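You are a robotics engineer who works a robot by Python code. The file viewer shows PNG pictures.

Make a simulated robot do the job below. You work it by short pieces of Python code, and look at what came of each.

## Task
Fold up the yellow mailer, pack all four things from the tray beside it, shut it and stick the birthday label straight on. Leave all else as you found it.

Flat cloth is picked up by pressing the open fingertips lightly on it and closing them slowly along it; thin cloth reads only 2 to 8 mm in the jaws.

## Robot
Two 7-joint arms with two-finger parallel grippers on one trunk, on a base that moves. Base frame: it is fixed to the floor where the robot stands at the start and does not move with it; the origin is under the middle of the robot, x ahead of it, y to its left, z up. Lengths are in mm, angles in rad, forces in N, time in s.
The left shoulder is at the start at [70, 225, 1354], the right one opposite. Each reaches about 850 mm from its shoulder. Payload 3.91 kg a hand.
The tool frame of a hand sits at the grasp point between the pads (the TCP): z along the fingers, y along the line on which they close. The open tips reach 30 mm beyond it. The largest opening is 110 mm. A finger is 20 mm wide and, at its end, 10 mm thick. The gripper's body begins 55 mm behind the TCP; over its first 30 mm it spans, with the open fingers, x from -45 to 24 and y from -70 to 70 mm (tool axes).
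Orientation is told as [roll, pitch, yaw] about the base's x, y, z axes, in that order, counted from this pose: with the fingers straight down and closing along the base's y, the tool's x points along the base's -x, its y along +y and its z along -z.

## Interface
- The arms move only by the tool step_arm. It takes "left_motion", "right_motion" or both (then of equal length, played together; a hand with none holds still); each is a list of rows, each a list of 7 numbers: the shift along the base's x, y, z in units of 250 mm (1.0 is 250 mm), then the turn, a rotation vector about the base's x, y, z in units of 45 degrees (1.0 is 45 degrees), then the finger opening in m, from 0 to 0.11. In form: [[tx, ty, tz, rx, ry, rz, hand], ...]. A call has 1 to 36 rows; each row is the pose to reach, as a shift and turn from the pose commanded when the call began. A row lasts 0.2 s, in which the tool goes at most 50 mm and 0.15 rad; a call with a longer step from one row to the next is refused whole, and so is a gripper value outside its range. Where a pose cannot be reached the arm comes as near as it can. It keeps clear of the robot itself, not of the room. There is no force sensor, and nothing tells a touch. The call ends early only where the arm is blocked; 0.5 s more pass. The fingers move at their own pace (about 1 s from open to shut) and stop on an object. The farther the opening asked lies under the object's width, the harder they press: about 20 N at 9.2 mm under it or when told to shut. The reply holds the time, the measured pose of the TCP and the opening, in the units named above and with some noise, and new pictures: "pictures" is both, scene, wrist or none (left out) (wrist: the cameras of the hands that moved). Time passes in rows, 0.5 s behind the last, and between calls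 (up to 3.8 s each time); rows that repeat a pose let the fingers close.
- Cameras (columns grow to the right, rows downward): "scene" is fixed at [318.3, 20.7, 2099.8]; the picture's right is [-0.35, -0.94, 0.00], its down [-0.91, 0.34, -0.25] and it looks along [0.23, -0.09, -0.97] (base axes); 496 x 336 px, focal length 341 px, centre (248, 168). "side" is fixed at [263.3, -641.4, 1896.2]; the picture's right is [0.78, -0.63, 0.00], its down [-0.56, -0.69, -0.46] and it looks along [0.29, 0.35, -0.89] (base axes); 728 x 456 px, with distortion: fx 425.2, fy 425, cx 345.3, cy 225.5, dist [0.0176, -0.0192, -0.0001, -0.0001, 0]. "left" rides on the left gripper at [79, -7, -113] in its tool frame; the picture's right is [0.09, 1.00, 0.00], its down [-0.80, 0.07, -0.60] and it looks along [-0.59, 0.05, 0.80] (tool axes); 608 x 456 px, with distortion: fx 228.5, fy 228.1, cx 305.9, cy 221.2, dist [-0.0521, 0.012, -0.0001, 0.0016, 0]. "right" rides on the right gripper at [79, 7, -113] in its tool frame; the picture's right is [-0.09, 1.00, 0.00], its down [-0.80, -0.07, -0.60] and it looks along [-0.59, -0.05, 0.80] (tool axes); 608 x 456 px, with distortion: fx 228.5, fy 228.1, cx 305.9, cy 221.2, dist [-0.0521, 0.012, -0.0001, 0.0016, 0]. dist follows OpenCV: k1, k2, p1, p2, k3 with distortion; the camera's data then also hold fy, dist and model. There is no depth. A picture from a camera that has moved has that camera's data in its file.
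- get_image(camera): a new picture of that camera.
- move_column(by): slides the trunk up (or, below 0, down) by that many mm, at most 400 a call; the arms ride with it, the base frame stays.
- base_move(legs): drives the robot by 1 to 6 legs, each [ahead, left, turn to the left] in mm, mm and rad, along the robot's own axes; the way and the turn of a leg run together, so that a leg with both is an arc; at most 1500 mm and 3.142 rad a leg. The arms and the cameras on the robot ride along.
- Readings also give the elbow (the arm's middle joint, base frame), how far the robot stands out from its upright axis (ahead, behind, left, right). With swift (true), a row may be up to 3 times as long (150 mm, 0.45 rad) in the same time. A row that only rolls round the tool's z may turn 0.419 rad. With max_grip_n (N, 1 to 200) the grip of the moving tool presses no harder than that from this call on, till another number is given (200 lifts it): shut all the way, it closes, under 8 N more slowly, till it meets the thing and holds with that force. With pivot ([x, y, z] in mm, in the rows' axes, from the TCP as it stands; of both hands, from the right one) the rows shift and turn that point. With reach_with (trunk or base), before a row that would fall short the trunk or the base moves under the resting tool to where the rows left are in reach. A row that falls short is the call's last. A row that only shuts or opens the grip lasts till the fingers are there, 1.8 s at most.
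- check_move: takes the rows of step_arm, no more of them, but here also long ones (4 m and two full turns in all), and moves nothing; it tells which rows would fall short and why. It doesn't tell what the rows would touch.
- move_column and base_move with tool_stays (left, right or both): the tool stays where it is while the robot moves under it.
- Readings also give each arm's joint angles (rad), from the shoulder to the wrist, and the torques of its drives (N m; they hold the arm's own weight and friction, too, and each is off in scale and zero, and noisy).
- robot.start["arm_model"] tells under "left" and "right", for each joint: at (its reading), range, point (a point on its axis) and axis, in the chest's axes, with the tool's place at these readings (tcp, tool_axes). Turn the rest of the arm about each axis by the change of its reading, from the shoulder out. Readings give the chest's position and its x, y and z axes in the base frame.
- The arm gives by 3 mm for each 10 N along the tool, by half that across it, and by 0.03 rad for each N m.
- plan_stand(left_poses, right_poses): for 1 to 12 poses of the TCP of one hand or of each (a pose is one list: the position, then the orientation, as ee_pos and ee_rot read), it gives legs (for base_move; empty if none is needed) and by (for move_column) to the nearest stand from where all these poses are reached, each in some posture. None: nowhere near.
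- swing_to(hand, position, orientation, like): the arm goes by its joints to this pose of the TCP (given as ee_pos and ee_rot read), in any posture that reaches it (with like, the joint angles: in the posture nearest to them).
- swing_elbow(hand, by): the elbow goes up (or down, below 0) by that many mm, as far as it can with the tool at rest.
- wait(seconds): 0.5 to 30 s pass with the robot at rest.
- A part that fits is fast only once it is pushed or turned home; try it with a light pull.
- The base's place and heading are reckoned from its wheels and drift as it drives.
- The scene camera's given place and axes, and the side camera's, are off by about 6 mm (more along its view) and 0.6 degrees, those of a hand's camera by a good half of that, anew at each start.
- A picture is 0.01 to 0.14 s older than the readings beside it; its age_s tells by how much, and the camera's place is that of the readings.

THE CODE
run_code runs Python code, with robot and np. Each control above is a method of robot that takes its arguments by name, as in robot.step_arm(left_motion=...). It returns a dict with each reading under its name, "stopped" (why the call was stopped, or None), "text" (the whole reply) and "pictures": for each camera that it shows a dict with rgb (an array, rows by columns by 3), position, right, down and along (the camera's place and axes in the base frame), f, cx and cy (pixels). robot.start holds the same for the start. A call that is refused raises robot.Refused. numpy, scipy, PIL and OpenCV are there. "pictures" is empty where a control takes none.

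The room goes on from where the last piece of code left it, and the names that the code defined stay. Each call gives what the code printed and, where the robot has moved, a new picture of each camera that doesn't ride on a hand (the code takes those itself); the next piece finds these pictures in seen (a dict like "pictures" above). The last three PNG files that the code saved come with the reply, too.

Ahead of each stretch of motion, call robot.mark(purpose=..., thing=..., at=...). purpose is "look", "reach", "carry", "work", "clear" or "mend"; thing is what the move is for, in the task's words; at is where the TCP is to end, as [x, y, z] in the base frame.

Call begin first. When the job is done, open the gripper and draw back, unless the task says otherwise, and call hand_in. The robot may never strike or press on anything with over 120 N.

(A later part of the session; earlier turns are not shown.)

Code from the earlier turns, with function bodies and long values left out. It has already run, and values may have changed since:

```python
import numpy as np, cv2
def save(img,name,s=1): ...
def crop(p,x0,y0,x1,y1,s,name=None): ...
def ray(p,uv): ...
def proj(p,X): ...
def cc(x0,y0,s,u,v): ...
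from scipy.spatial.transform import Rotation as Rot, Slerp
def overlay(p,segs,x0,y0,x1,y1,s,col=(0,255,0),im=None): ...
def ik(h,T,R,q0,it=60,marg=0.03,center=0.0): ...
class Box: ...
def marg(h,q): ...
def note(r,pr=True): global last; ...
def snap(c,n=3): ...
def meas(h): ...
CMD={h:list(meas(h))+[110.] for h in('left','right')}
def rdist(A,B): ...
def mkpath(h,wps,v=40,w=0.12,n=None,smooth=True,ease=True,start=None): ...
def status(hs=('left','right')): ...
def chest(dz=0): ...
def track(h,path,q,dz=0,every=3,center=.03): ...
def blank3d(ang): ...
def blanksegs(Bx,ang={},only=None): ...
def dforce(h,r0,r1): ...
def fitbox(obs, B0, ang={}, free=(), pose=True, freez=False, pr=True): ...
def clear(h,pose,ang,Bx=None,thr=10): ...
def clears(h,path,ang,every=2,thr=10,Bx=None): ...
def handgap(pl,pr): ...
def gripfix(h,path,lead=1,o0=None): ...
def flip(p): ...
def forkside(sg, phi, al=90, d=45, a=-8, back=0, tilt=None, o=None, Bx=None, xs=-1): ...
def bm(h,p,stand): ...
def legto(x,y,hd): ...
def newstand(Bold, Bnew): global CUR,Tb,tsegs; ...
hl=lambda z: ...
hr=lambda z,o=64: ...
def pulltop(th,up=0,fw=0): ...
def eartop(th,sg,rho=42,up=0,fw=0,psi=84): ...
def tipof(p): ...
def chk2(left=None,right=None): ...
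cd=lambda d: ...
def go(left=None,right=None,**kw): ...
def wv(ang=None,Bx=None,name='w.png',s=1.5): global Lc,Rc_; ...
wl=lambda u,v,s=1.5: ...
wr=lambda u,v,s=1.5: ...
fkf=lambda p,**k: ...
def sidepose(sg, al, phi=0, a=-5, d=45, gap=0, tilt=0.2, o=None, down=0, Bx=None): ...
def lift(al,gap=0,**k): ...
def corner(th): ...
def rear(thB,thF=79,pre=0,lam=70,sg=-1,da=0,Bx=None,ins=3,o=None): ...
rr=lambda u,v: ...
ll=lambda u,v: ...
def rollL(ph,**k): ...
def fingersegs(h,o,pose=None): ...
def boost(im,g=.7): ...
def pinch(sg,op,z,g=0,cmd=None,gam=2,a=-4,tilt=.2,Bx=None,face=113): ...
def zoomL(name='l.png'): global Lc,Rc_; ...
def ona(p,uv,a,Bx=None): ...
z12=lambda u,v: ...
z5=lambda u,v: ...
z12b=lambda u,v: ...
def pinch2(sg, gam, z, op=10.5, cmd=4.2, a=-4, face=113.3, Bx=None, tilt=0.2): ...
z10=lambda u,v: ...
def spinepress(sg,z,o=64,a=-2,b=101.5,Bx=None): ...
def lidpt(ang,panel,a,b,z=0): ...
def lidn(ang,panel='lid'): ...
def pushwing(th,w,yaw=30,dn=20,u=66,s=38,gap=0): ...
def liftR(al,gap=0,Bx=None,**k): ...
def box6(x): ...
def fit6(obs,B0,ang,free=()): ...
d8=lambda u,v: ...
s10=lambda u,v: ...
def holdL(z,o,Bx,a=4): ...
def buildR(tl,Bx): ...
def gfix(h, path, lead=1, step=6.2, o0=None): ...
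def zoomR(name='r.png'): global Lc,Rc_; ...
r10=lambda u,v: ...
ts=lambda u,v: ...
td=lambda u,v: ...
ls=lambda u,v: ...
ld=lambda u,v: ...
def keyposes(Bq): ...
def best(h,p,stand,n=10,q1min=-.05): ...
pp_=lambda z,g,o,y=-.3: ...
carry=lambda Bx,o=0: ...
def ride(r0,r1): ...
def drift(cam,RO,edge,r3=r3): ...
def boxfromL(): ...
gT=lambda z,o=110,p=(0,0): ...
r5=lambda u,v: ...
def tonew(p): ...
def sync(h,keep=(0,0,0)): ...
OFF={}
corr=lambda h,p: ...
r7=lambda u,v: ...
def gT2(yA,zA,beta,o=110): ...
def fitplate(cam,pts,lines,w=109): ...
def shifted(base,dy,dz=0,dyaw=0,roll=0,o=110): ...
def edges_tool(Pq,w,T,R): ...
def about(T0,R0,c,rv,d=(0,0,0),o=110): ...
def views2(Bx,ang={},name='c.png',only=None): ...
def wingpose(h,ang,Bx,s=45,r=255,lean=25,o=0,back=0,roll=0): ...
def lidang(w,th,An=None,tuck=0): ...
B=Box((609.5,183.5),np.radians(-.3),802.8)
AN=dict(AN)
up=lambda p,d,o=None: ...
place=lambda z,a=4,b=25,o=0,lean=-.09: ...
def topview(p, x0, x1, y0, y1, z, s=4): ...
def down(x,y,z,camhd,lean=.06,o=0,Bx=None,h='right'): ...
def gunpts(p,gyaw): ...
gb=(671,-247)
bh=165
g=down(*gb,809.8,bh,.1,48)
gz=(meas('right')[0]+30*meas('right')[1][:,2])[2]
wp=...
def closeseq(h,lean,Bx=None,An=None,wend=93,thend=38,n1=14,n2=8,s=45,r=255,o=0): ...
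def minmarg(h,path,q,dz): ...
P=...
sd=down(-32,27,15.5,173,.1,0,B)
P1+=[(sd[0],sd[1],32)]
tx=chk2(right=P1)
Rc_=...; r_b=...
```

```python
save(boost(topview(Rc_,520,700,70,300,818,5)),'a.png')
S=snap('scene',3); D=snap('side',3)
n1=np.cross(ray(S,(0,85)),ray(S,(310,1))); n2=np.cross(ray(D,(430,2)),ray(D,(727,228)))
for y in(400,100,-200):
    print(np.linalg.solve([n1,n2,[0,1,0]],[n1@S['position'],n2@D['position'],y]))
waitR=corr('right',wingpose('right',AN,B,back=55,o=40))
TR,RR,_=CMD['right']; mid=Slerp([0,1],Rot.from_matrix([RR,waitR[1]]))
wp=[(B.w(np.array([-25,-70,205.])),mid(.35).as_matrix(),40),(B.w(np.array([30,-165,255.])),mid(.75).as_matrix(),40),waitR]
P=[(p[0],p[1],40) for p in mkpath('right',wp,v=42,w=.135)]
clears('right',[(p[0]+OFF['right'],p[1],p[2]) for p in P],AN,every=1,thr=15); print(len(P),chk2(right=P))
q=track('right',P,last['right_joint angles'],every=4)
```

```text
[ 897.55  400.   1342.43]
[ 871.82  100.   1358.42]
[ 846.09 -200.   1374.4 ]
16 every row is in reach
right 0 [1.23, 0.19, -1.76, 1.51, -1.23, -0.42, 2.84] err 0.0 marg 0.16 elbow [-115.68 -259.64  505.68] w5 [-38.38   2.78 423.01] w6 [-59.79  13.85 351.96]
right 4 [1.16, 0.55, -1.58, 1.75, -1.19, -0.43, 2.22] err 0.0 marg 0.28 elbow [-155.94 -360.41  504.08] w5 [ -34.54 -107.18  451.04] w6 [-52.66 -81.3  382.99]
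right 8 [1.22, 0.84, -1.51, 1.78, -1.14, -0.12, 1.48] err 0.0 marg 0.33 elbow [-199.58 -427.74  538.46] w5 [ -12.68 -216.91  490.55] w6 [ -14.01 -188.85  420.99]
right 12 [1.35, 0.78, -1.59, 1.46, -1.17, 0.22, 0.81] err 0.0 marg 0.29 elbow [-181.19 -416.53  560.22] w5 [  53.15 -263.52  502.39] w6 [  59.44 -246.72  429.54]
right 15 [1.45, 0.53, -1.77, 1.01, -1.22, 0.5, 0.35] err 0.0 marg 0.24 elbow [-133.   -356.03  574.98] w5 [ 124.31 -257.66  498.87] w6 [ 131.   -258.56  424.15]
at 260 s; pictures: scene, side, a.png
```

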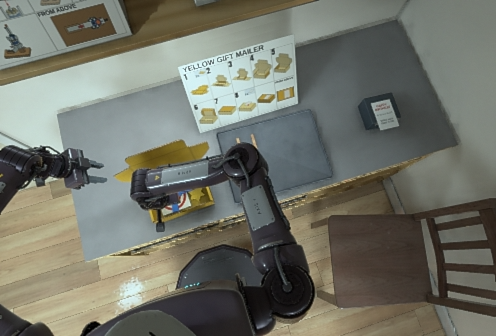

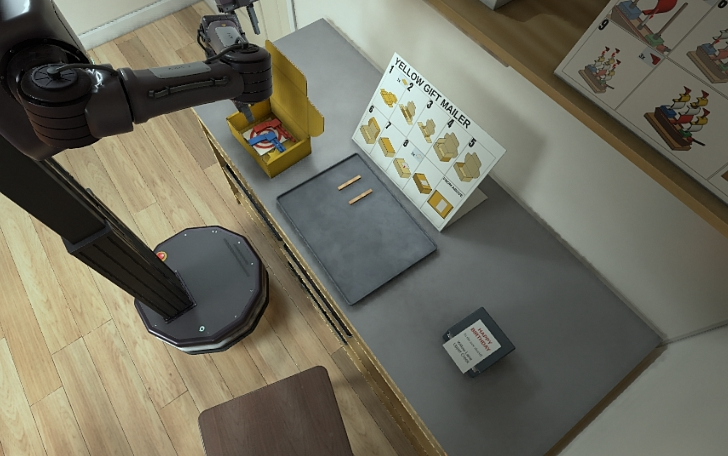

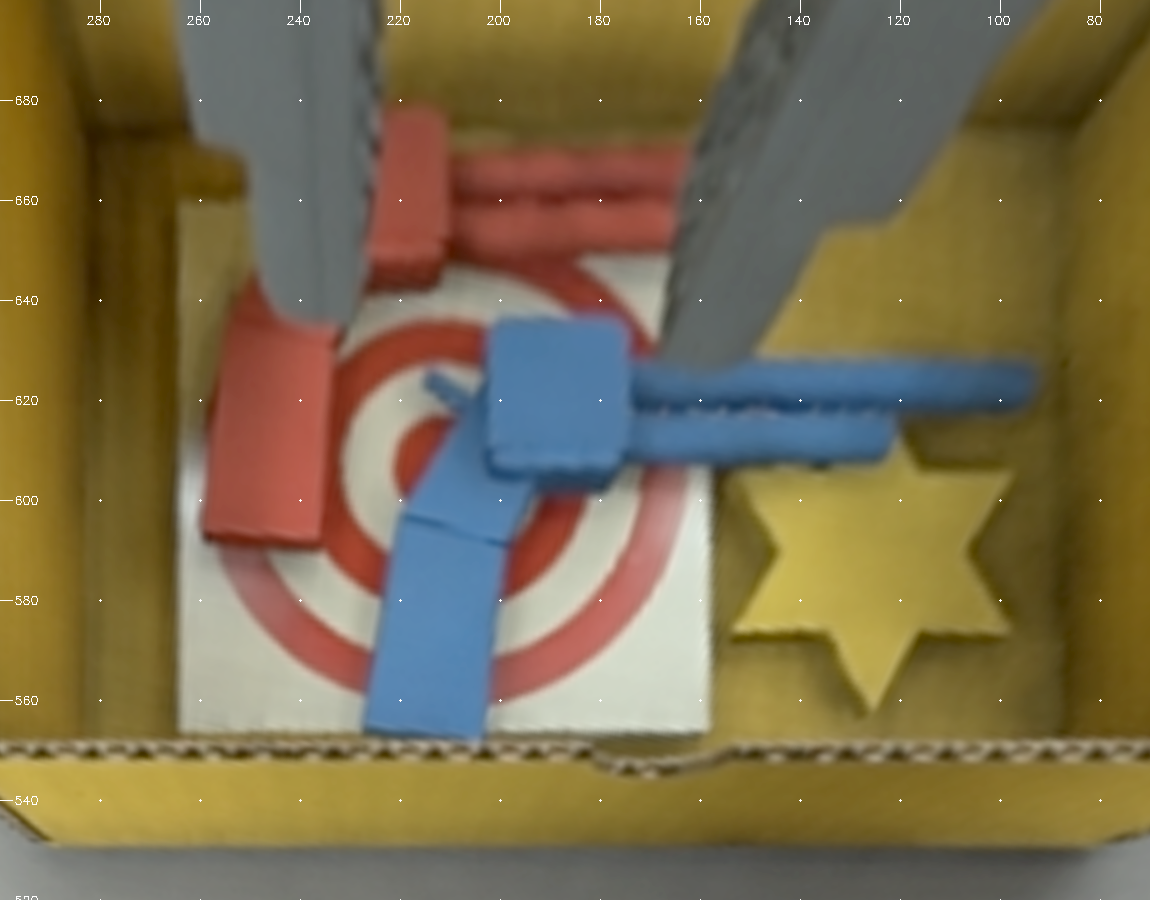

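```python
robot.mark(purpose='reach',thing='mailer lid, right wing',at=[float(x) for x in wingpose('right',AN,B)[0]])
go(right=P)
Lc=snap('left',5); Rc_=snap('right',5); sg=blanksegs(B,AN)
save(np.hstack([crop(boost(Lc['rgb']),170,60,370,290,4),crop(boost(Rc_['rgb']),240,60,440,290,4)]),'a.png')
save(np.hstack([overlay(Lc,sg,170,60,370,290,4),overlay(Rc_,sg,240,60,440,290,4)]),'b.png')
S,D=views2(B,AN)
```

```text
t 263.8 chest z 1414.4
right tip(B) [ 103.18 -170.75  229.11] err [ 0.85 -4.33  2.69] rot err 0.003 open 40.0 q [1.662, 0.513, -2.185, 1.154, -0.867, 0.714, 0.621] tau [20.57, -0.05, 6.41, -1.47, 0.49, 0.27, 0.11] elbow [-131.23 -357.69  626.  ]
at 264 s; pictures: scene, side, a.png, b.png, c.png
```

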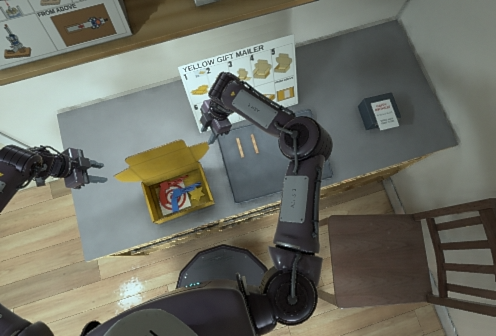

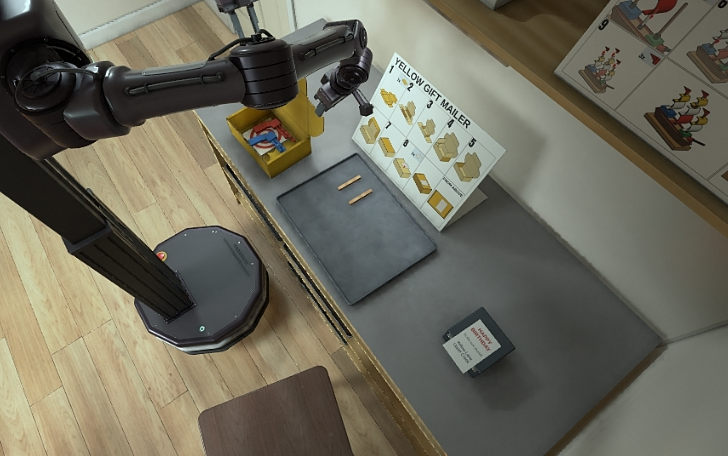

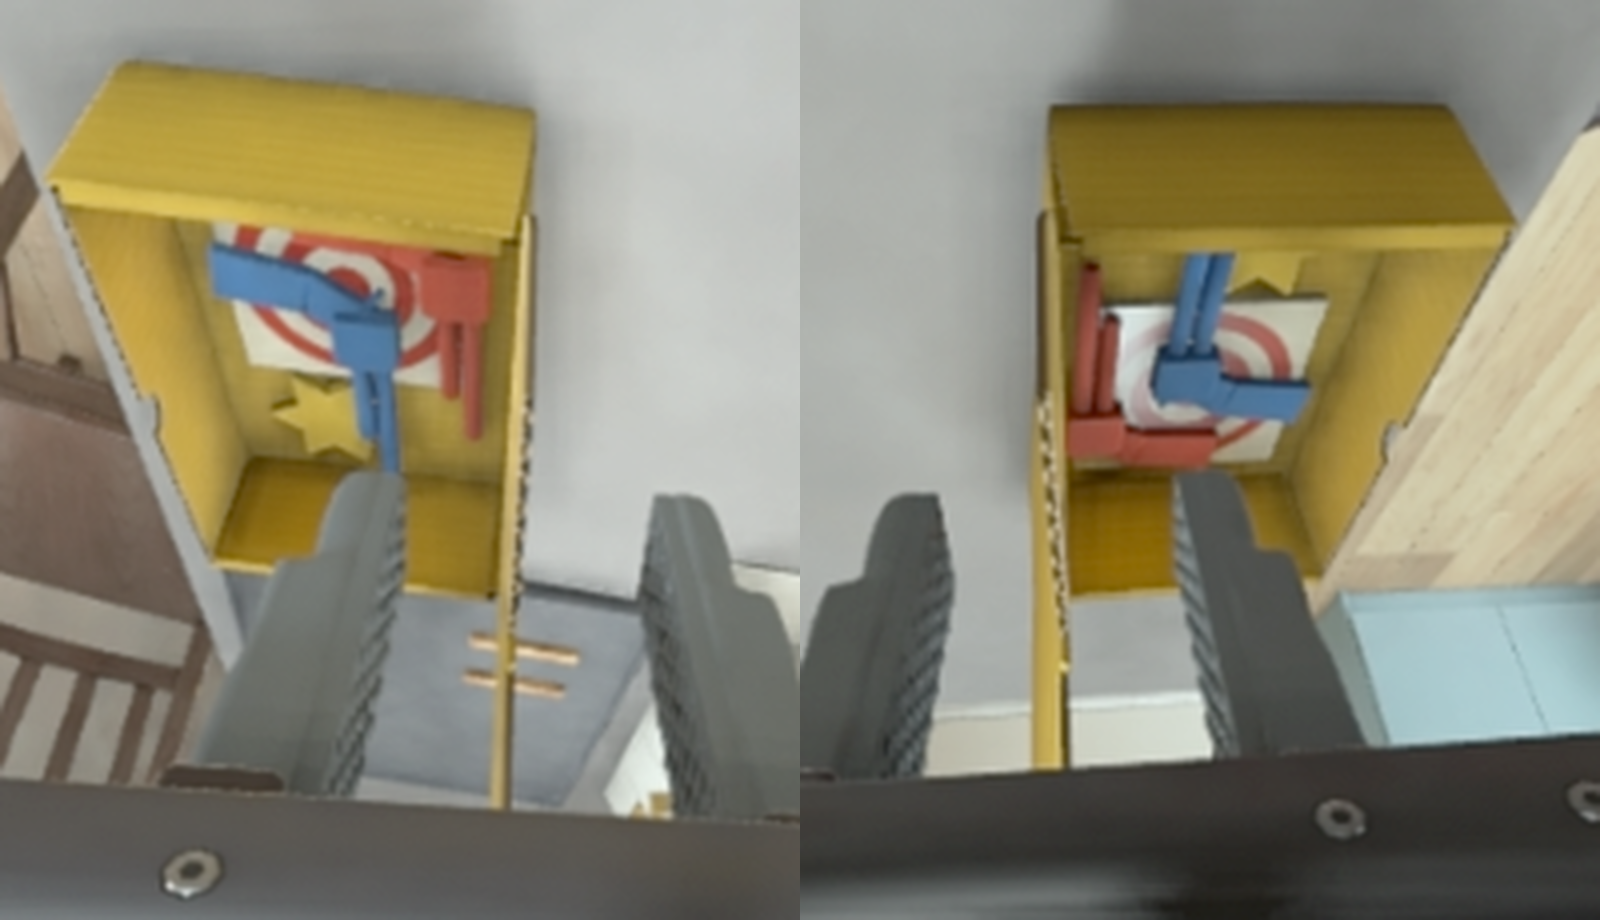

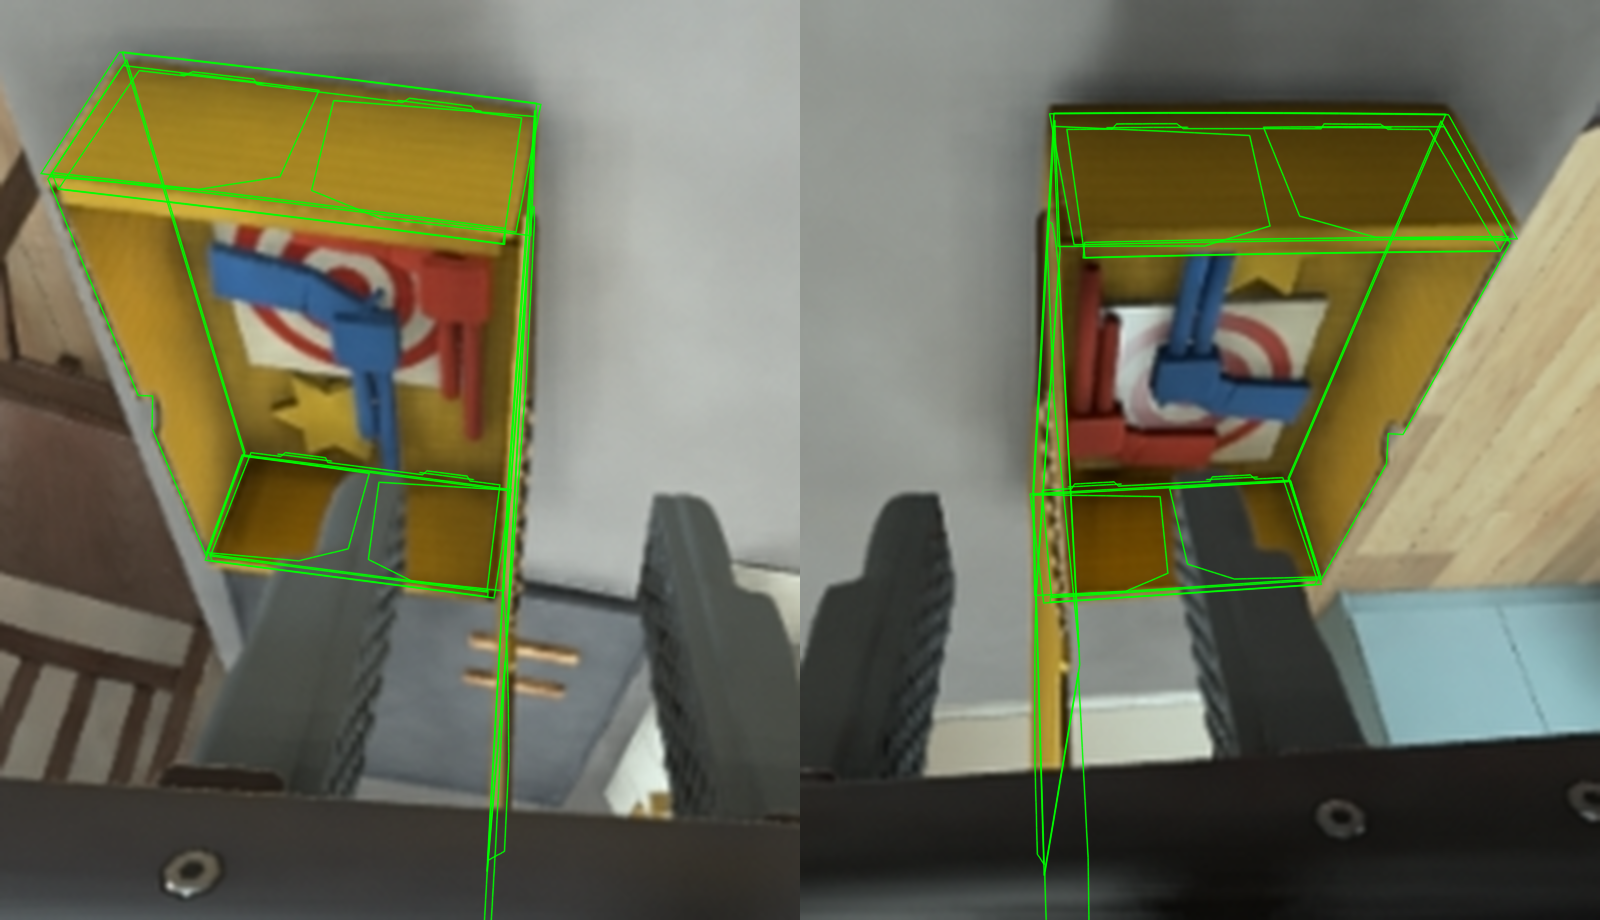

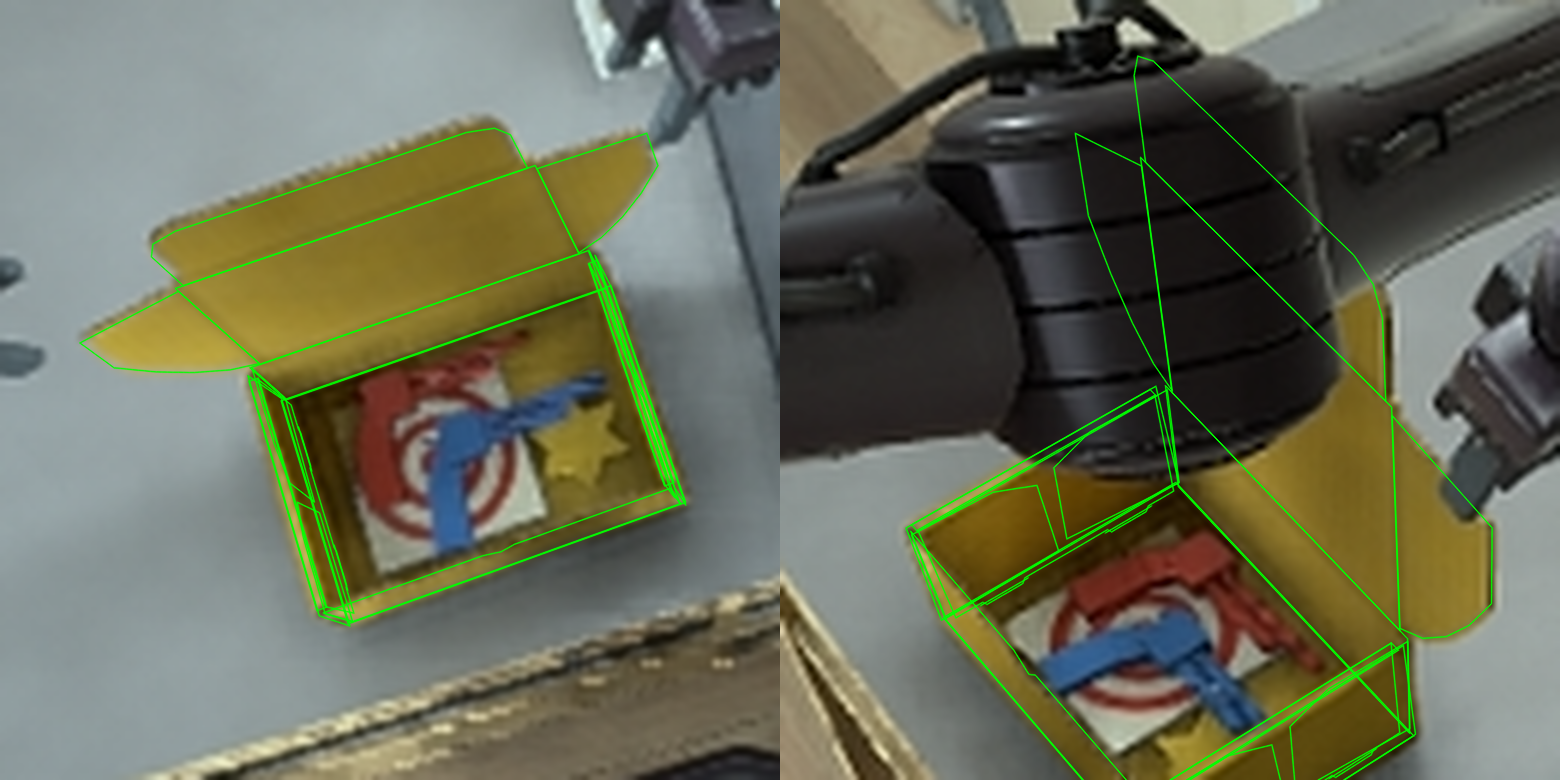

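```python
cl=lambda u,v:cc(170,60,4,u,v); cr=lambda u,v:cc(240,60,4,u-800,v)
obs=[(Lc,'oL',(-77.5,112,-1),cl(128,61)),(Lc,'oL',(77.5,112,-1),cl(536,112)),(Lc,'oL',(-77.5,185.5,-1),cl(48,181)),(Lc,'oL',(77.5,185.5,-1),cl(517,234)),
(Rc_,'oR',(77.5,-112,-1),cr(1050,106)),(Rc_,'oR',(-77.5,-112,-1),cr(1447,106)),(Rc_,'oR',(-77.5,-185.5,-1),cr(1515,228)),(Rc_,'oR',(77.5,-185.5,-1),cr(1062,231)),
(Lc,'wL',((220,167,-1),(270,167,-1)),cl(530,220)),(Lc,'wL',((220,167,-1),(270,167,-1)),cl(528,395)),(Lc,'wL',((270,167,-1),(293,102.5,-1)),cl(513,660)),
(Rc_,'wR',((220,-167,-1),(270,-167,-1)),cr(1043,216)),(Rc_,'wR',((220,-167,-1),(270,-167,-1)),cr(1045,395)),(Rc_,'wR',((270,-167,-1),(293,-102.5,-1)),cr(1065,660)),
(Lc,'tuck',((298,98,-1),(346,98,-1)),cl(504,790)),(Rc_,'tuck',((298,-98,-1),(346,-98,-1)),cr(1066,760)),
(Lc,'wL',(270,167,-1),cl(528,400)),(Rc_,'wR',(270,-167,-1),cr(1046,400)),(Lc,'wL',(220,167,-1),cl(530,214)),(Rc_,'wR',(220,-167,-1),cr(1043,212))]
Bn,An=fitbox(obs[:16],B,AN,free=('lid','wL','wR','B'),freez=True)
for cam,pn,ab,uv in obs[16:]+[(Lc,'wL',(293,102.5,-1),cl(512,668)),(Rc_,'wR',(293,-102.5,-1),cr(1066,668))]:
    print(pn,ab,proj(cam,Bn.w(lidpt(An,pn,*ab)))-uv)
sg=blanksegs(Bn,An)
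save(np.hstack([overlay(Lc,sg,170,60,370,290,4),overlay(Rc_,sg,240,60,440,290,4)]),'b.png')
```

```text
c [611.36 180.33 802.93] yaw 0.23 in Tb [ 137.18 -398.13    2.41] 3.07 {'B': 87.0, 'eBL': 90.0, 'F': 89.2, 'eFL': 90.0, 'eFR': 90.0, 'eBR': 90.0, 'lid': -2.5, 'wR': -6.2, 'oL': 90.0, 'iL': 180.0, 'sL': 90.0, 'oR': 90.0, 'iR': 180.0, 'sR': 90.0, 'wL': 0.3, 'tuck': 0.0} res [1.2 1.6 0.4 0.5 2.1 1.  0.4 1.2 0.4 0.3 0.3 0.1 0.1 0.3 1.  0.2]
wL (270, 167, -1) [-0.29 -2.93]
wR (270, -167, -1) [-0.18 -2.21]
wL (220, 167, -1) [0.33 4.13]
wR (220, -167, -1) [-0.03  4.8 ]
wL (293, 102.5, -1) [ 0.22 -6.76]
wR (293, -102.5, -1) [-0.3  -6.12]
at 264 s; pictures: b.png
```

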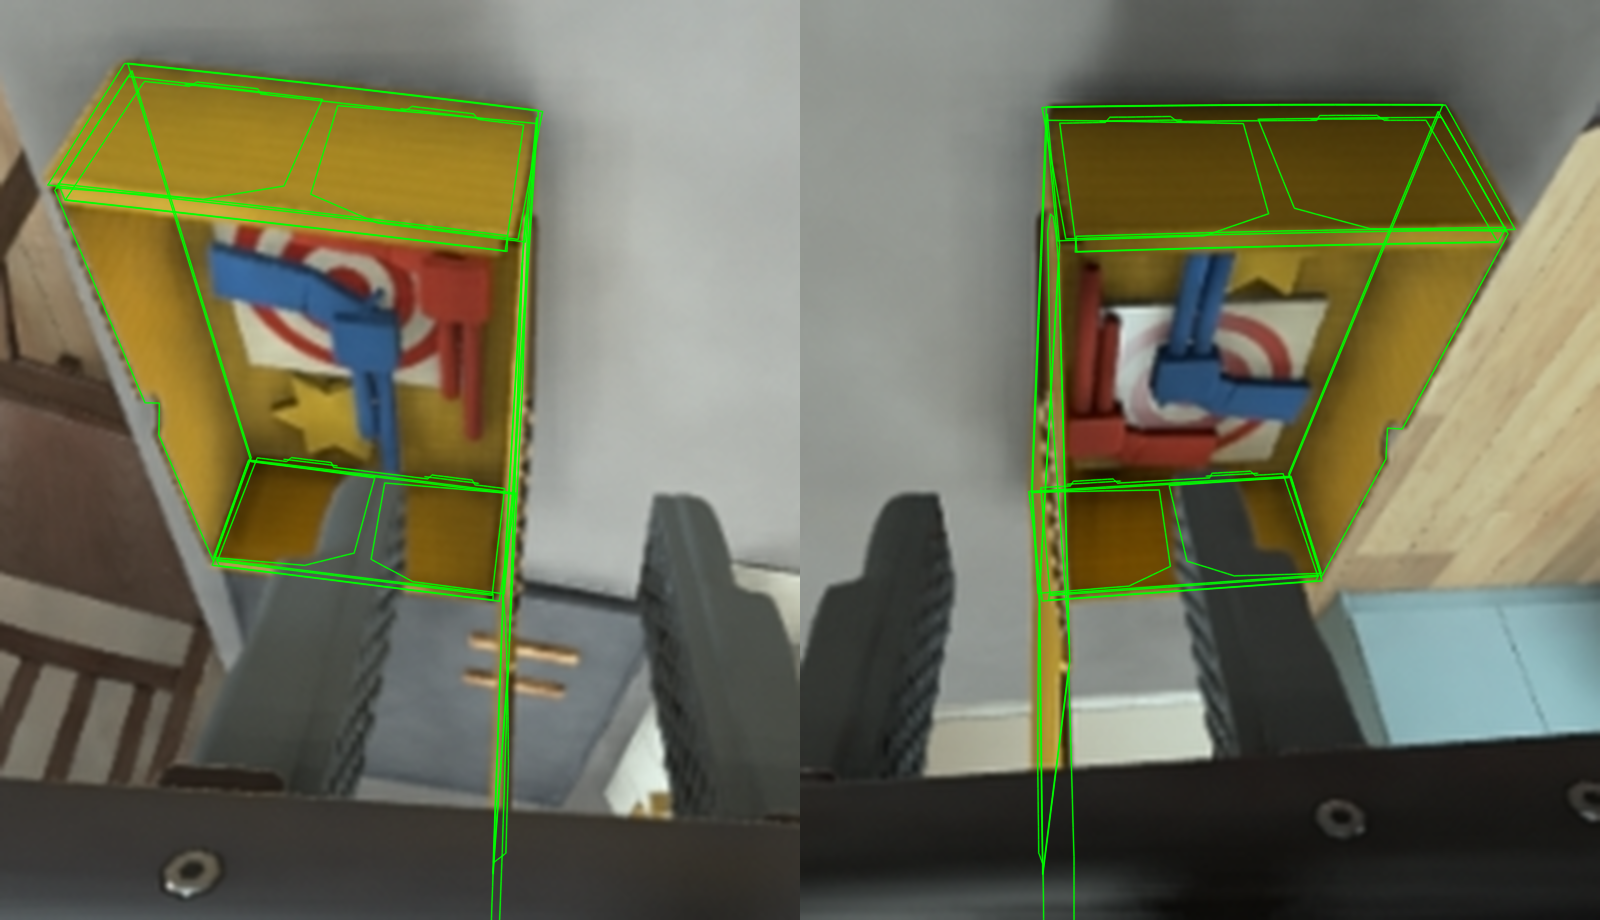

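```python
B=Box(Bn.c[:2],Bn.yaw,802.8); AN=An
print(sync('left'),sync('right'))
PP={}
for h in('left','right'):
    g=corr(h,wingpose(h,AN,B,s=44,r=256,o=22)); pre=corr(h,wingpose(h,AN,B,s=44,r=256,back=30,o=22))
    PP[h]=[(p[0],p[1],22) for p in mkpath(h,[pre,g],n=5)]
print(chk2(**PP))
robot.mark(purpose='reach',thing='mailer lid, both wings',at=[float(x) for x in wingpose('right',AN,B,s=44,r=256)[0]])
go(**PP)
for h in('left','right'):
    T,R=meas(h); g=wingpose(h,AN,B,s=44,r=256); print(h,R.T@(g[0]-T))
Lc=snap('left',3); Rc_=snap('right',3)
save(np.hstack([crop(boost(Lc['rgb']),170,60,370,290,4),crop(boost(Rc_['rgb']),240,60,440,290,4)]),'a.png')
```

```text
[ 1.01 -4.35 -6.35] [ 0.83 -4.33  2.69]
every row is in reach
t 265.9 chest z 1414.4
left tip(B) [ 90.51 149.94 180.38] err [ 1.26 -1.08 -4.8 ] rot err 0.007 open 21.9 q [1.501, 0.654, -2.023, 1.3, -0.834, 0.442, 0.815] tau [25.77, 0.64, 6.91, 0.15, 0.4, 0.08, -0.07] elbow [-121.18  397.26  584.7 ]
right tip(B) [  96.29 -146.58  176.12] err [ 1.85 -4.78  0.38] rot err 0.003 open 22.3 q [1.532, 0.443, -2.161, 1.068, -0.81, 0.663, 0.654] tau [20.83, 0.11, 6.07, -0.79, 0.39, 0.29, 0.1] elbow [-128.9  -336.22  591.5 ]
left [-2.32 -0.14  2.8 ]
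right [-1.46  1.19 -1.75]
at 266 s; pictures: scene, side, a.png
```

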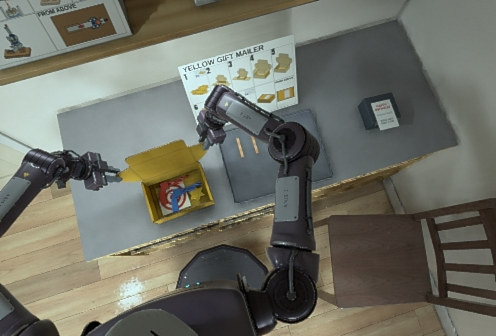

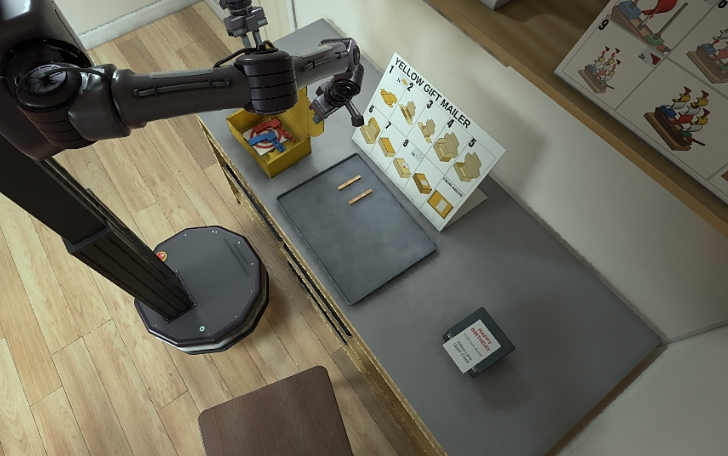

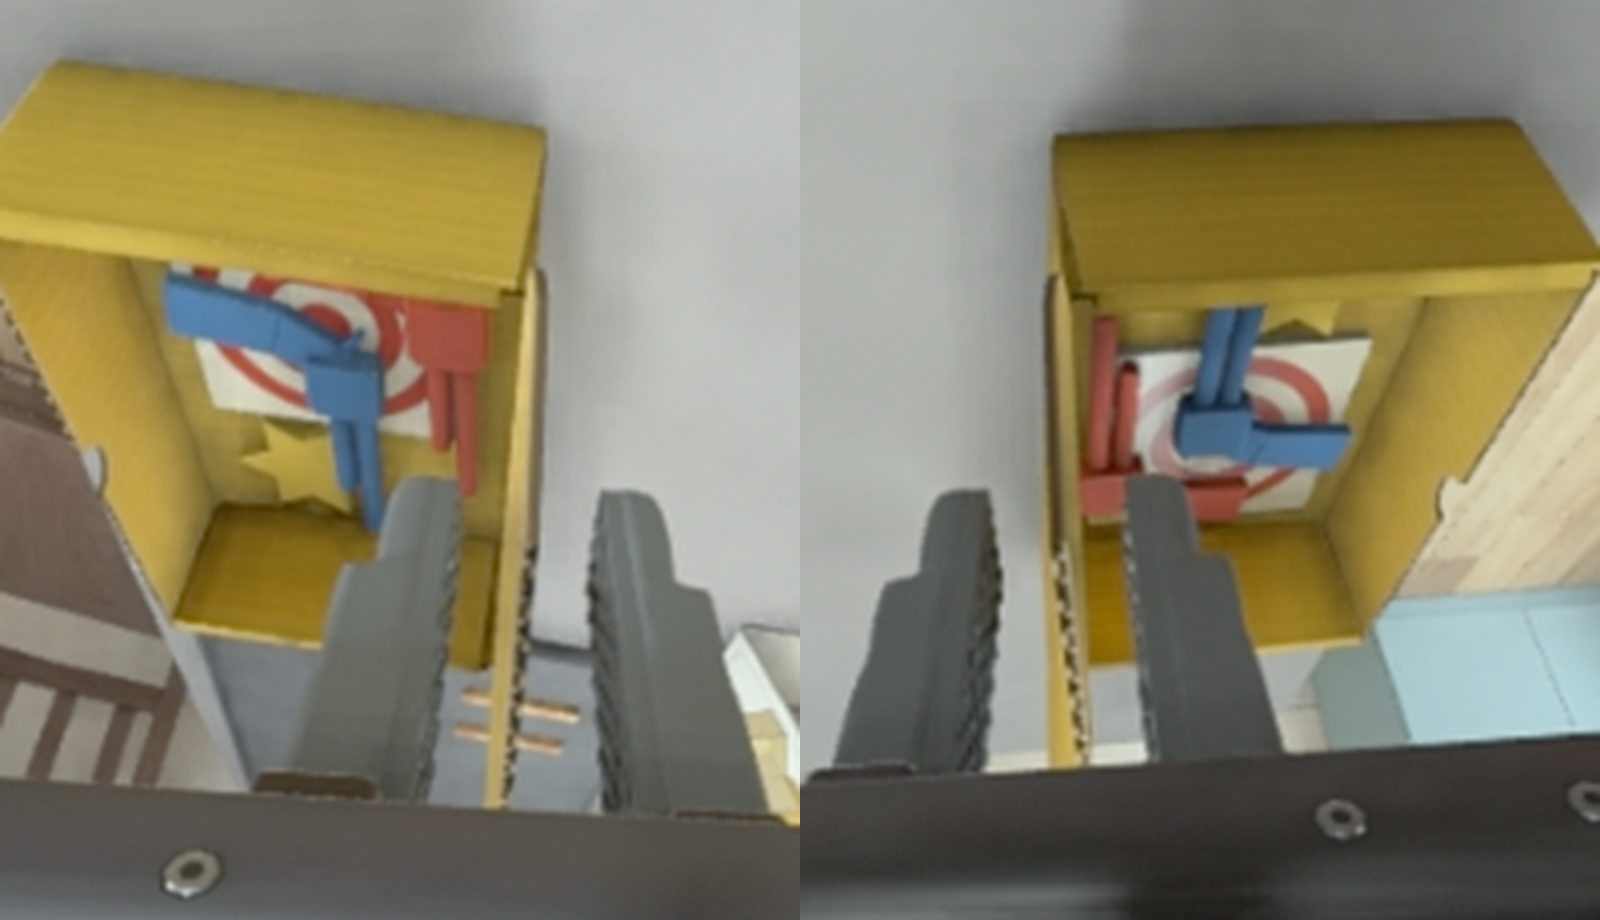

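```python
def wframe(h,ang,Bx):
    blank3d(ang); F=blank3d.FR['wL' if h=='left' else 'wR']; M=np.eye(4); M[:3,:3]=Bx.R; M[:3,3]=Bx.c; return M@F
def H(T,R): M=np.eye(4); M[:3,:3]=R; M[:3,3]=T; return M
GW={}; O0={}
for h in('left','right'):
    O0[h]=sync(h).copy(); T,_=meas(h); R=CMD[h][1]; g=wingpose(h,AN,B,s=44,r=256)
    T=T+R[:,1]*(R[:,1]@(g[0]-T))*.6
    GW[h]=np.linalg.inv(wframe(h,AN,B))@H(T,R)
OM={'left':np.array([1.5,-2.6,-5.2]),'right':np.array([2.,-4.8,1.])}
def wp_(h,a,k=1,o=0,Bx=None):
    M=wframe(h,a,Bx or B)@GW[h]; return (M[:3,3]-(O0[h]*(1-k)+OM[h]*k),M[:3,:3],o)
n=16; th0=180-AN['B']-AN['lid']; angs=[]
for u in np.arange(1,n+1)/n:
    k=u-.4*np.sin(2*np.pi*u)/(2*np.pi); a=dict(AN); a['wL']=AN['wL']+(93-AN['wL'])*k; a['wR']=AN['wR']+(93-AN['wR'])*k
    a['B']=AN['B']+(89-AN['B'])*k; a['lid']=180-(th0+(74-th0)*k)-a['B']; angs.append(a)
PP={h:[wp_(h,a,min(1,(i+1)/5)) for i,a in enumerate(angs)] for h in('left','right')}
for h in PP:
    pv=[CMD[h]]+PP[h]; print(max(rdist(a[1],b[1]) for a,b in zip(pv[:-1],pv[1:])),max(np.linalg.norm(a[0]-b[0]) for a,b in zip(pv[:-1],pv[1:])))
    for i in(0,5,10,15): print(h,i,{k:v for k,v in clear(h,(PP[h][i][0]+OM[h],PP[h][i][1],3),angs[i],thr=20).items() if not k.endswith(('wL','wR'))})
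print([round(handgap(a,b)) for a,b in zip(PP['left'],PP['right'])]); print(chk2(**PP))
```

```text
0.14421284532122391 12.313280421804171
left 0 {}
left 5 {}
left 10 {}
left 15 {}
0.1538717864968602 12.50911361557789
right 0 {}
right 5 {}
right 10 {}
right 15 {}
[274, 271, 267, 262, 255, 246, 232, 206, 181, 157, 135, 118, 103, 91, 82, 70]
every row is in reach
at 266 s; pictures: scene, side
```

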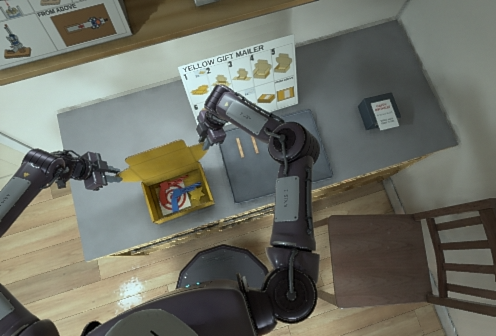

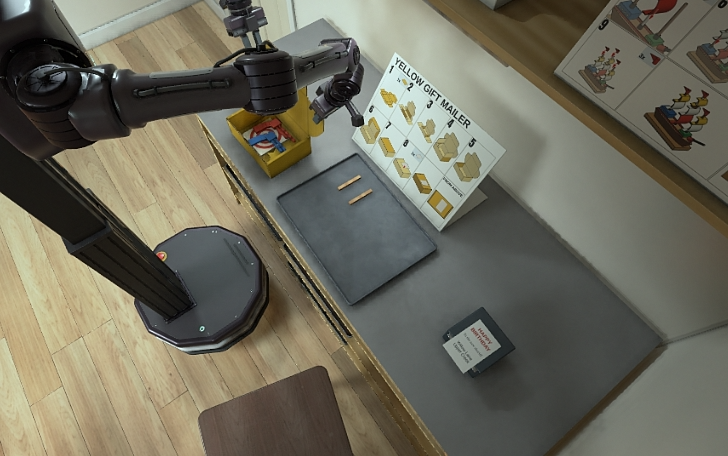

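```python
n=18; angs=[]
for u in np.arange(1,n+1)/n:
    k=u-.35*np.sin(2*np.pi*u)/(2*np.pi); a=dict(AN); a['wL']=AN['wL']+(93-AN['wL'])*k; a['wR']=AN['wR']+(93-AN['wR'])*k
    a['B']=AN['B']+(89-AN['B'])*k; a['lid']=180-(th0+(74-th0)*k)-a['B']; angs.append(a)
PP={h:[wp_(h,a,min(1,(i+1)/6)) for i,a in enumerate(angs)] for h in('left','right')}
go(**{h:[(CMD[h][0],CMD[h][1],0)] for h in PP},max_grip_n=6)
r_b=last
if all(0.8<last[h+'_opening']<4.5 for h in PP):
    robot.mark(purpose='work',thing='mailer lid, both wings',at=[float(x) for x in PP['right'][-1][0]+OM['right']])
    go(**PP,max_grip_n=6); AN=angs[-1]
wv(AN); S,D=views2(B,AN)
```

```text
t 267.7 chest z 1414.5
left tip(B) [ 91.   149.3  180.33] err [ 1.71 -1.62 -4.88] rot err 0.009 open 2.3 q [1.499, 0.66, -2.021, 1.302, -0.831, 0.442, 0.812] tau [23.91, 0.5, 6.02, -0.46, 0.28, 0.15, 0.04] elbow [-120.39  395.25  586.  ]
right tip(B) [  95.83 -147.33  177.4 ] err [ 1.47 -5.54  1.64] rot err 0.004 open 2.0 q [1.532, 0.44, -2.162, 1.063, -0.813, 0.668, 0.654] tau [19.1, -0.53, 5.65, 0.08, 0.4, 0.3, 0.14] elbow [-128.6  -334.22  591.  ]
t 271.9 chest z 1413.4
left tip(B) [  0.05 101.28 164.65] err [-0.32 -1.96 -4.27] rot err 0.010 open 4.4 q [0.993, 0.731, -1.758, 1.993, -0.538, -1.246, 2.3] tau [16.34, 2.54, 5.74, 2.73, 0.58, -0.75, 0.07] elbow [-170.61  415.95  478.7 ]
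right tip(B) [   4.09 -101.87  163.19] err [ 0.38 -5.43  3.18] rot err 0.005 open 2.7 q [1.075, 0.74, -1.866, 1.977, -0.368, -1.147, 2.14] tau [11.7, 2.23, 5.16, 4.33, 0.66, -0.6, 0.22] elbow [-207.78 -404.3   493.4 ]
at 272 s; pictures: scene, side, w.png, c.png
```

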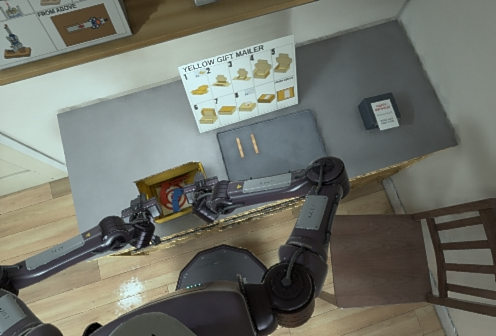

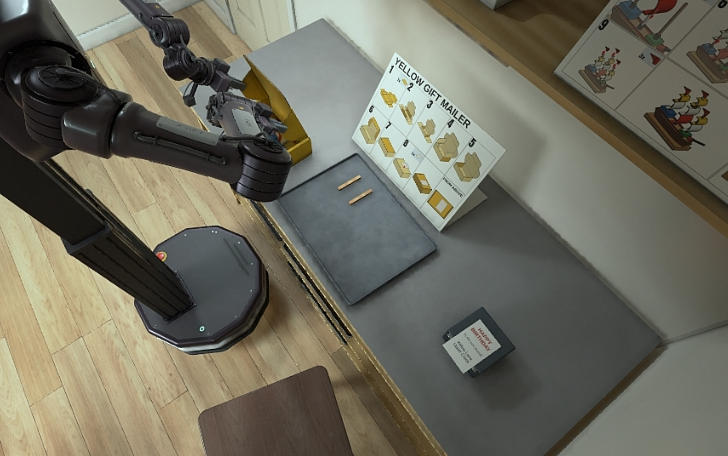

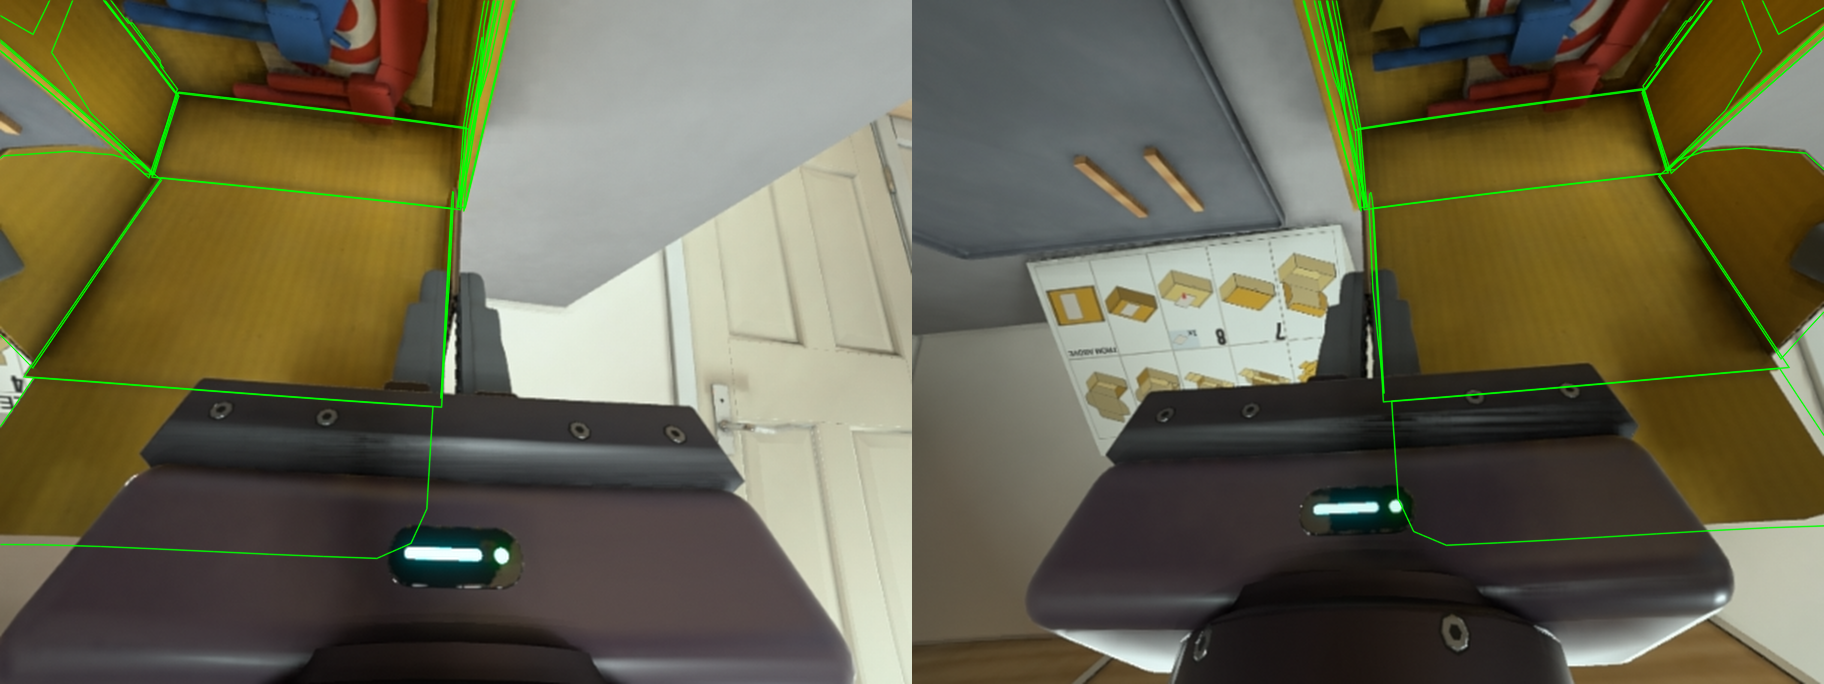

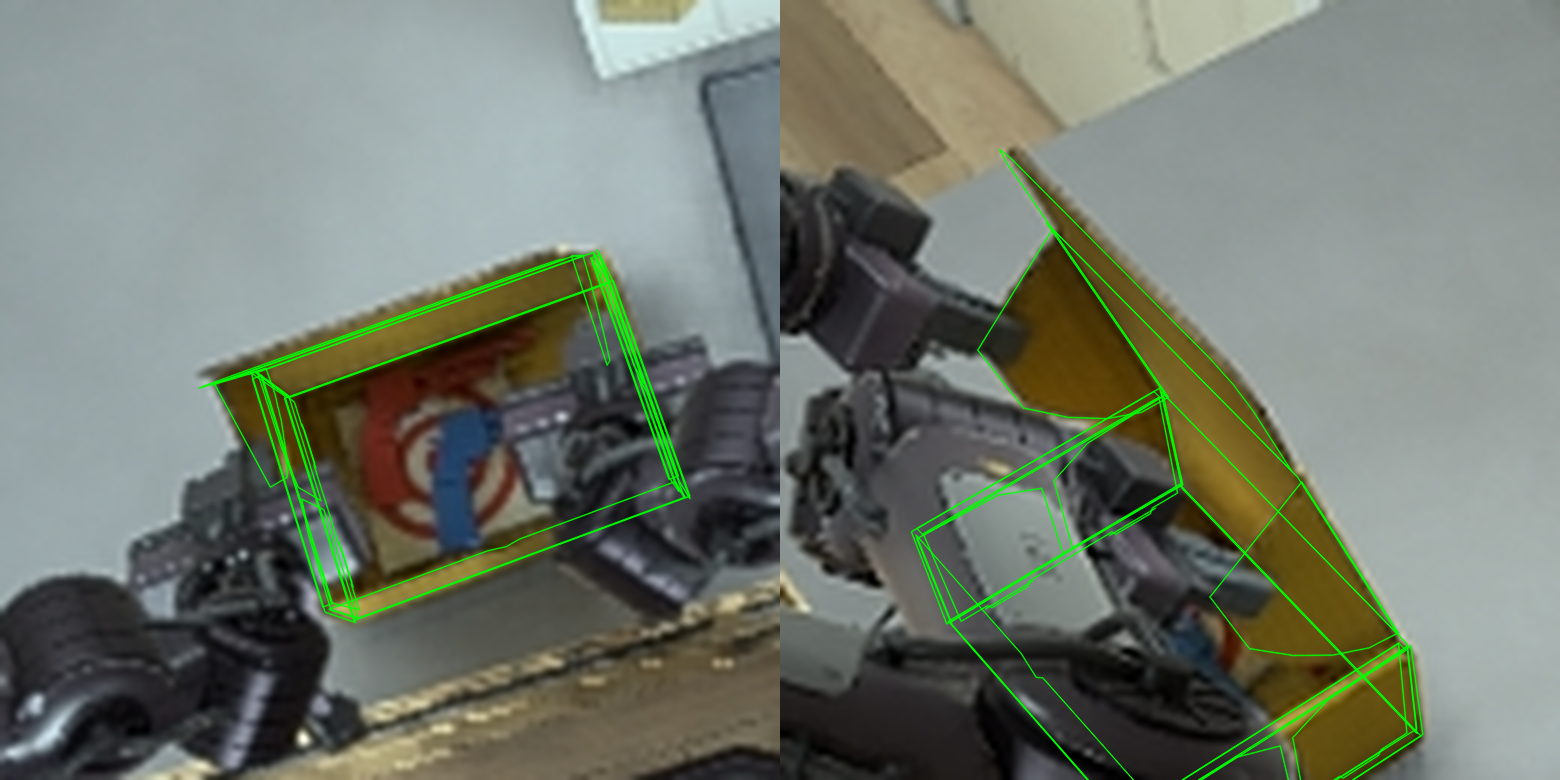

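```python
Lc=snap('left',8); Rc_=snap('right',8); sg=blanksegs(B,AN)
save(np.hstack([crop(boost(Lc['rgb'],.6),270,40,360,270,6),crop(boost(Rc_['rgb'],.6),250,40,340,270,6)]),'a.png')
sg=blanksegs(B,AN,['wL','wR','sL','sR'])
save(np.hstack([overlay(Lc,sg,270,40,360,270,6,im=crop(boost(Lc['rgb'],.6),270,40,360,270,6)),overlay(Rc_,sg,250,40,340,270,6,im=crop(boost(Rc_['rgb'],.6),250,40,340,270,6))]),'b.png')
print(B.l(Lc['position']),B.l(Rc_['position']))
```

```text
[-145.84   90.59  217.64] [-151.56  -86.79  218.84]
at 272 s; pictures: a.png, b.png
```

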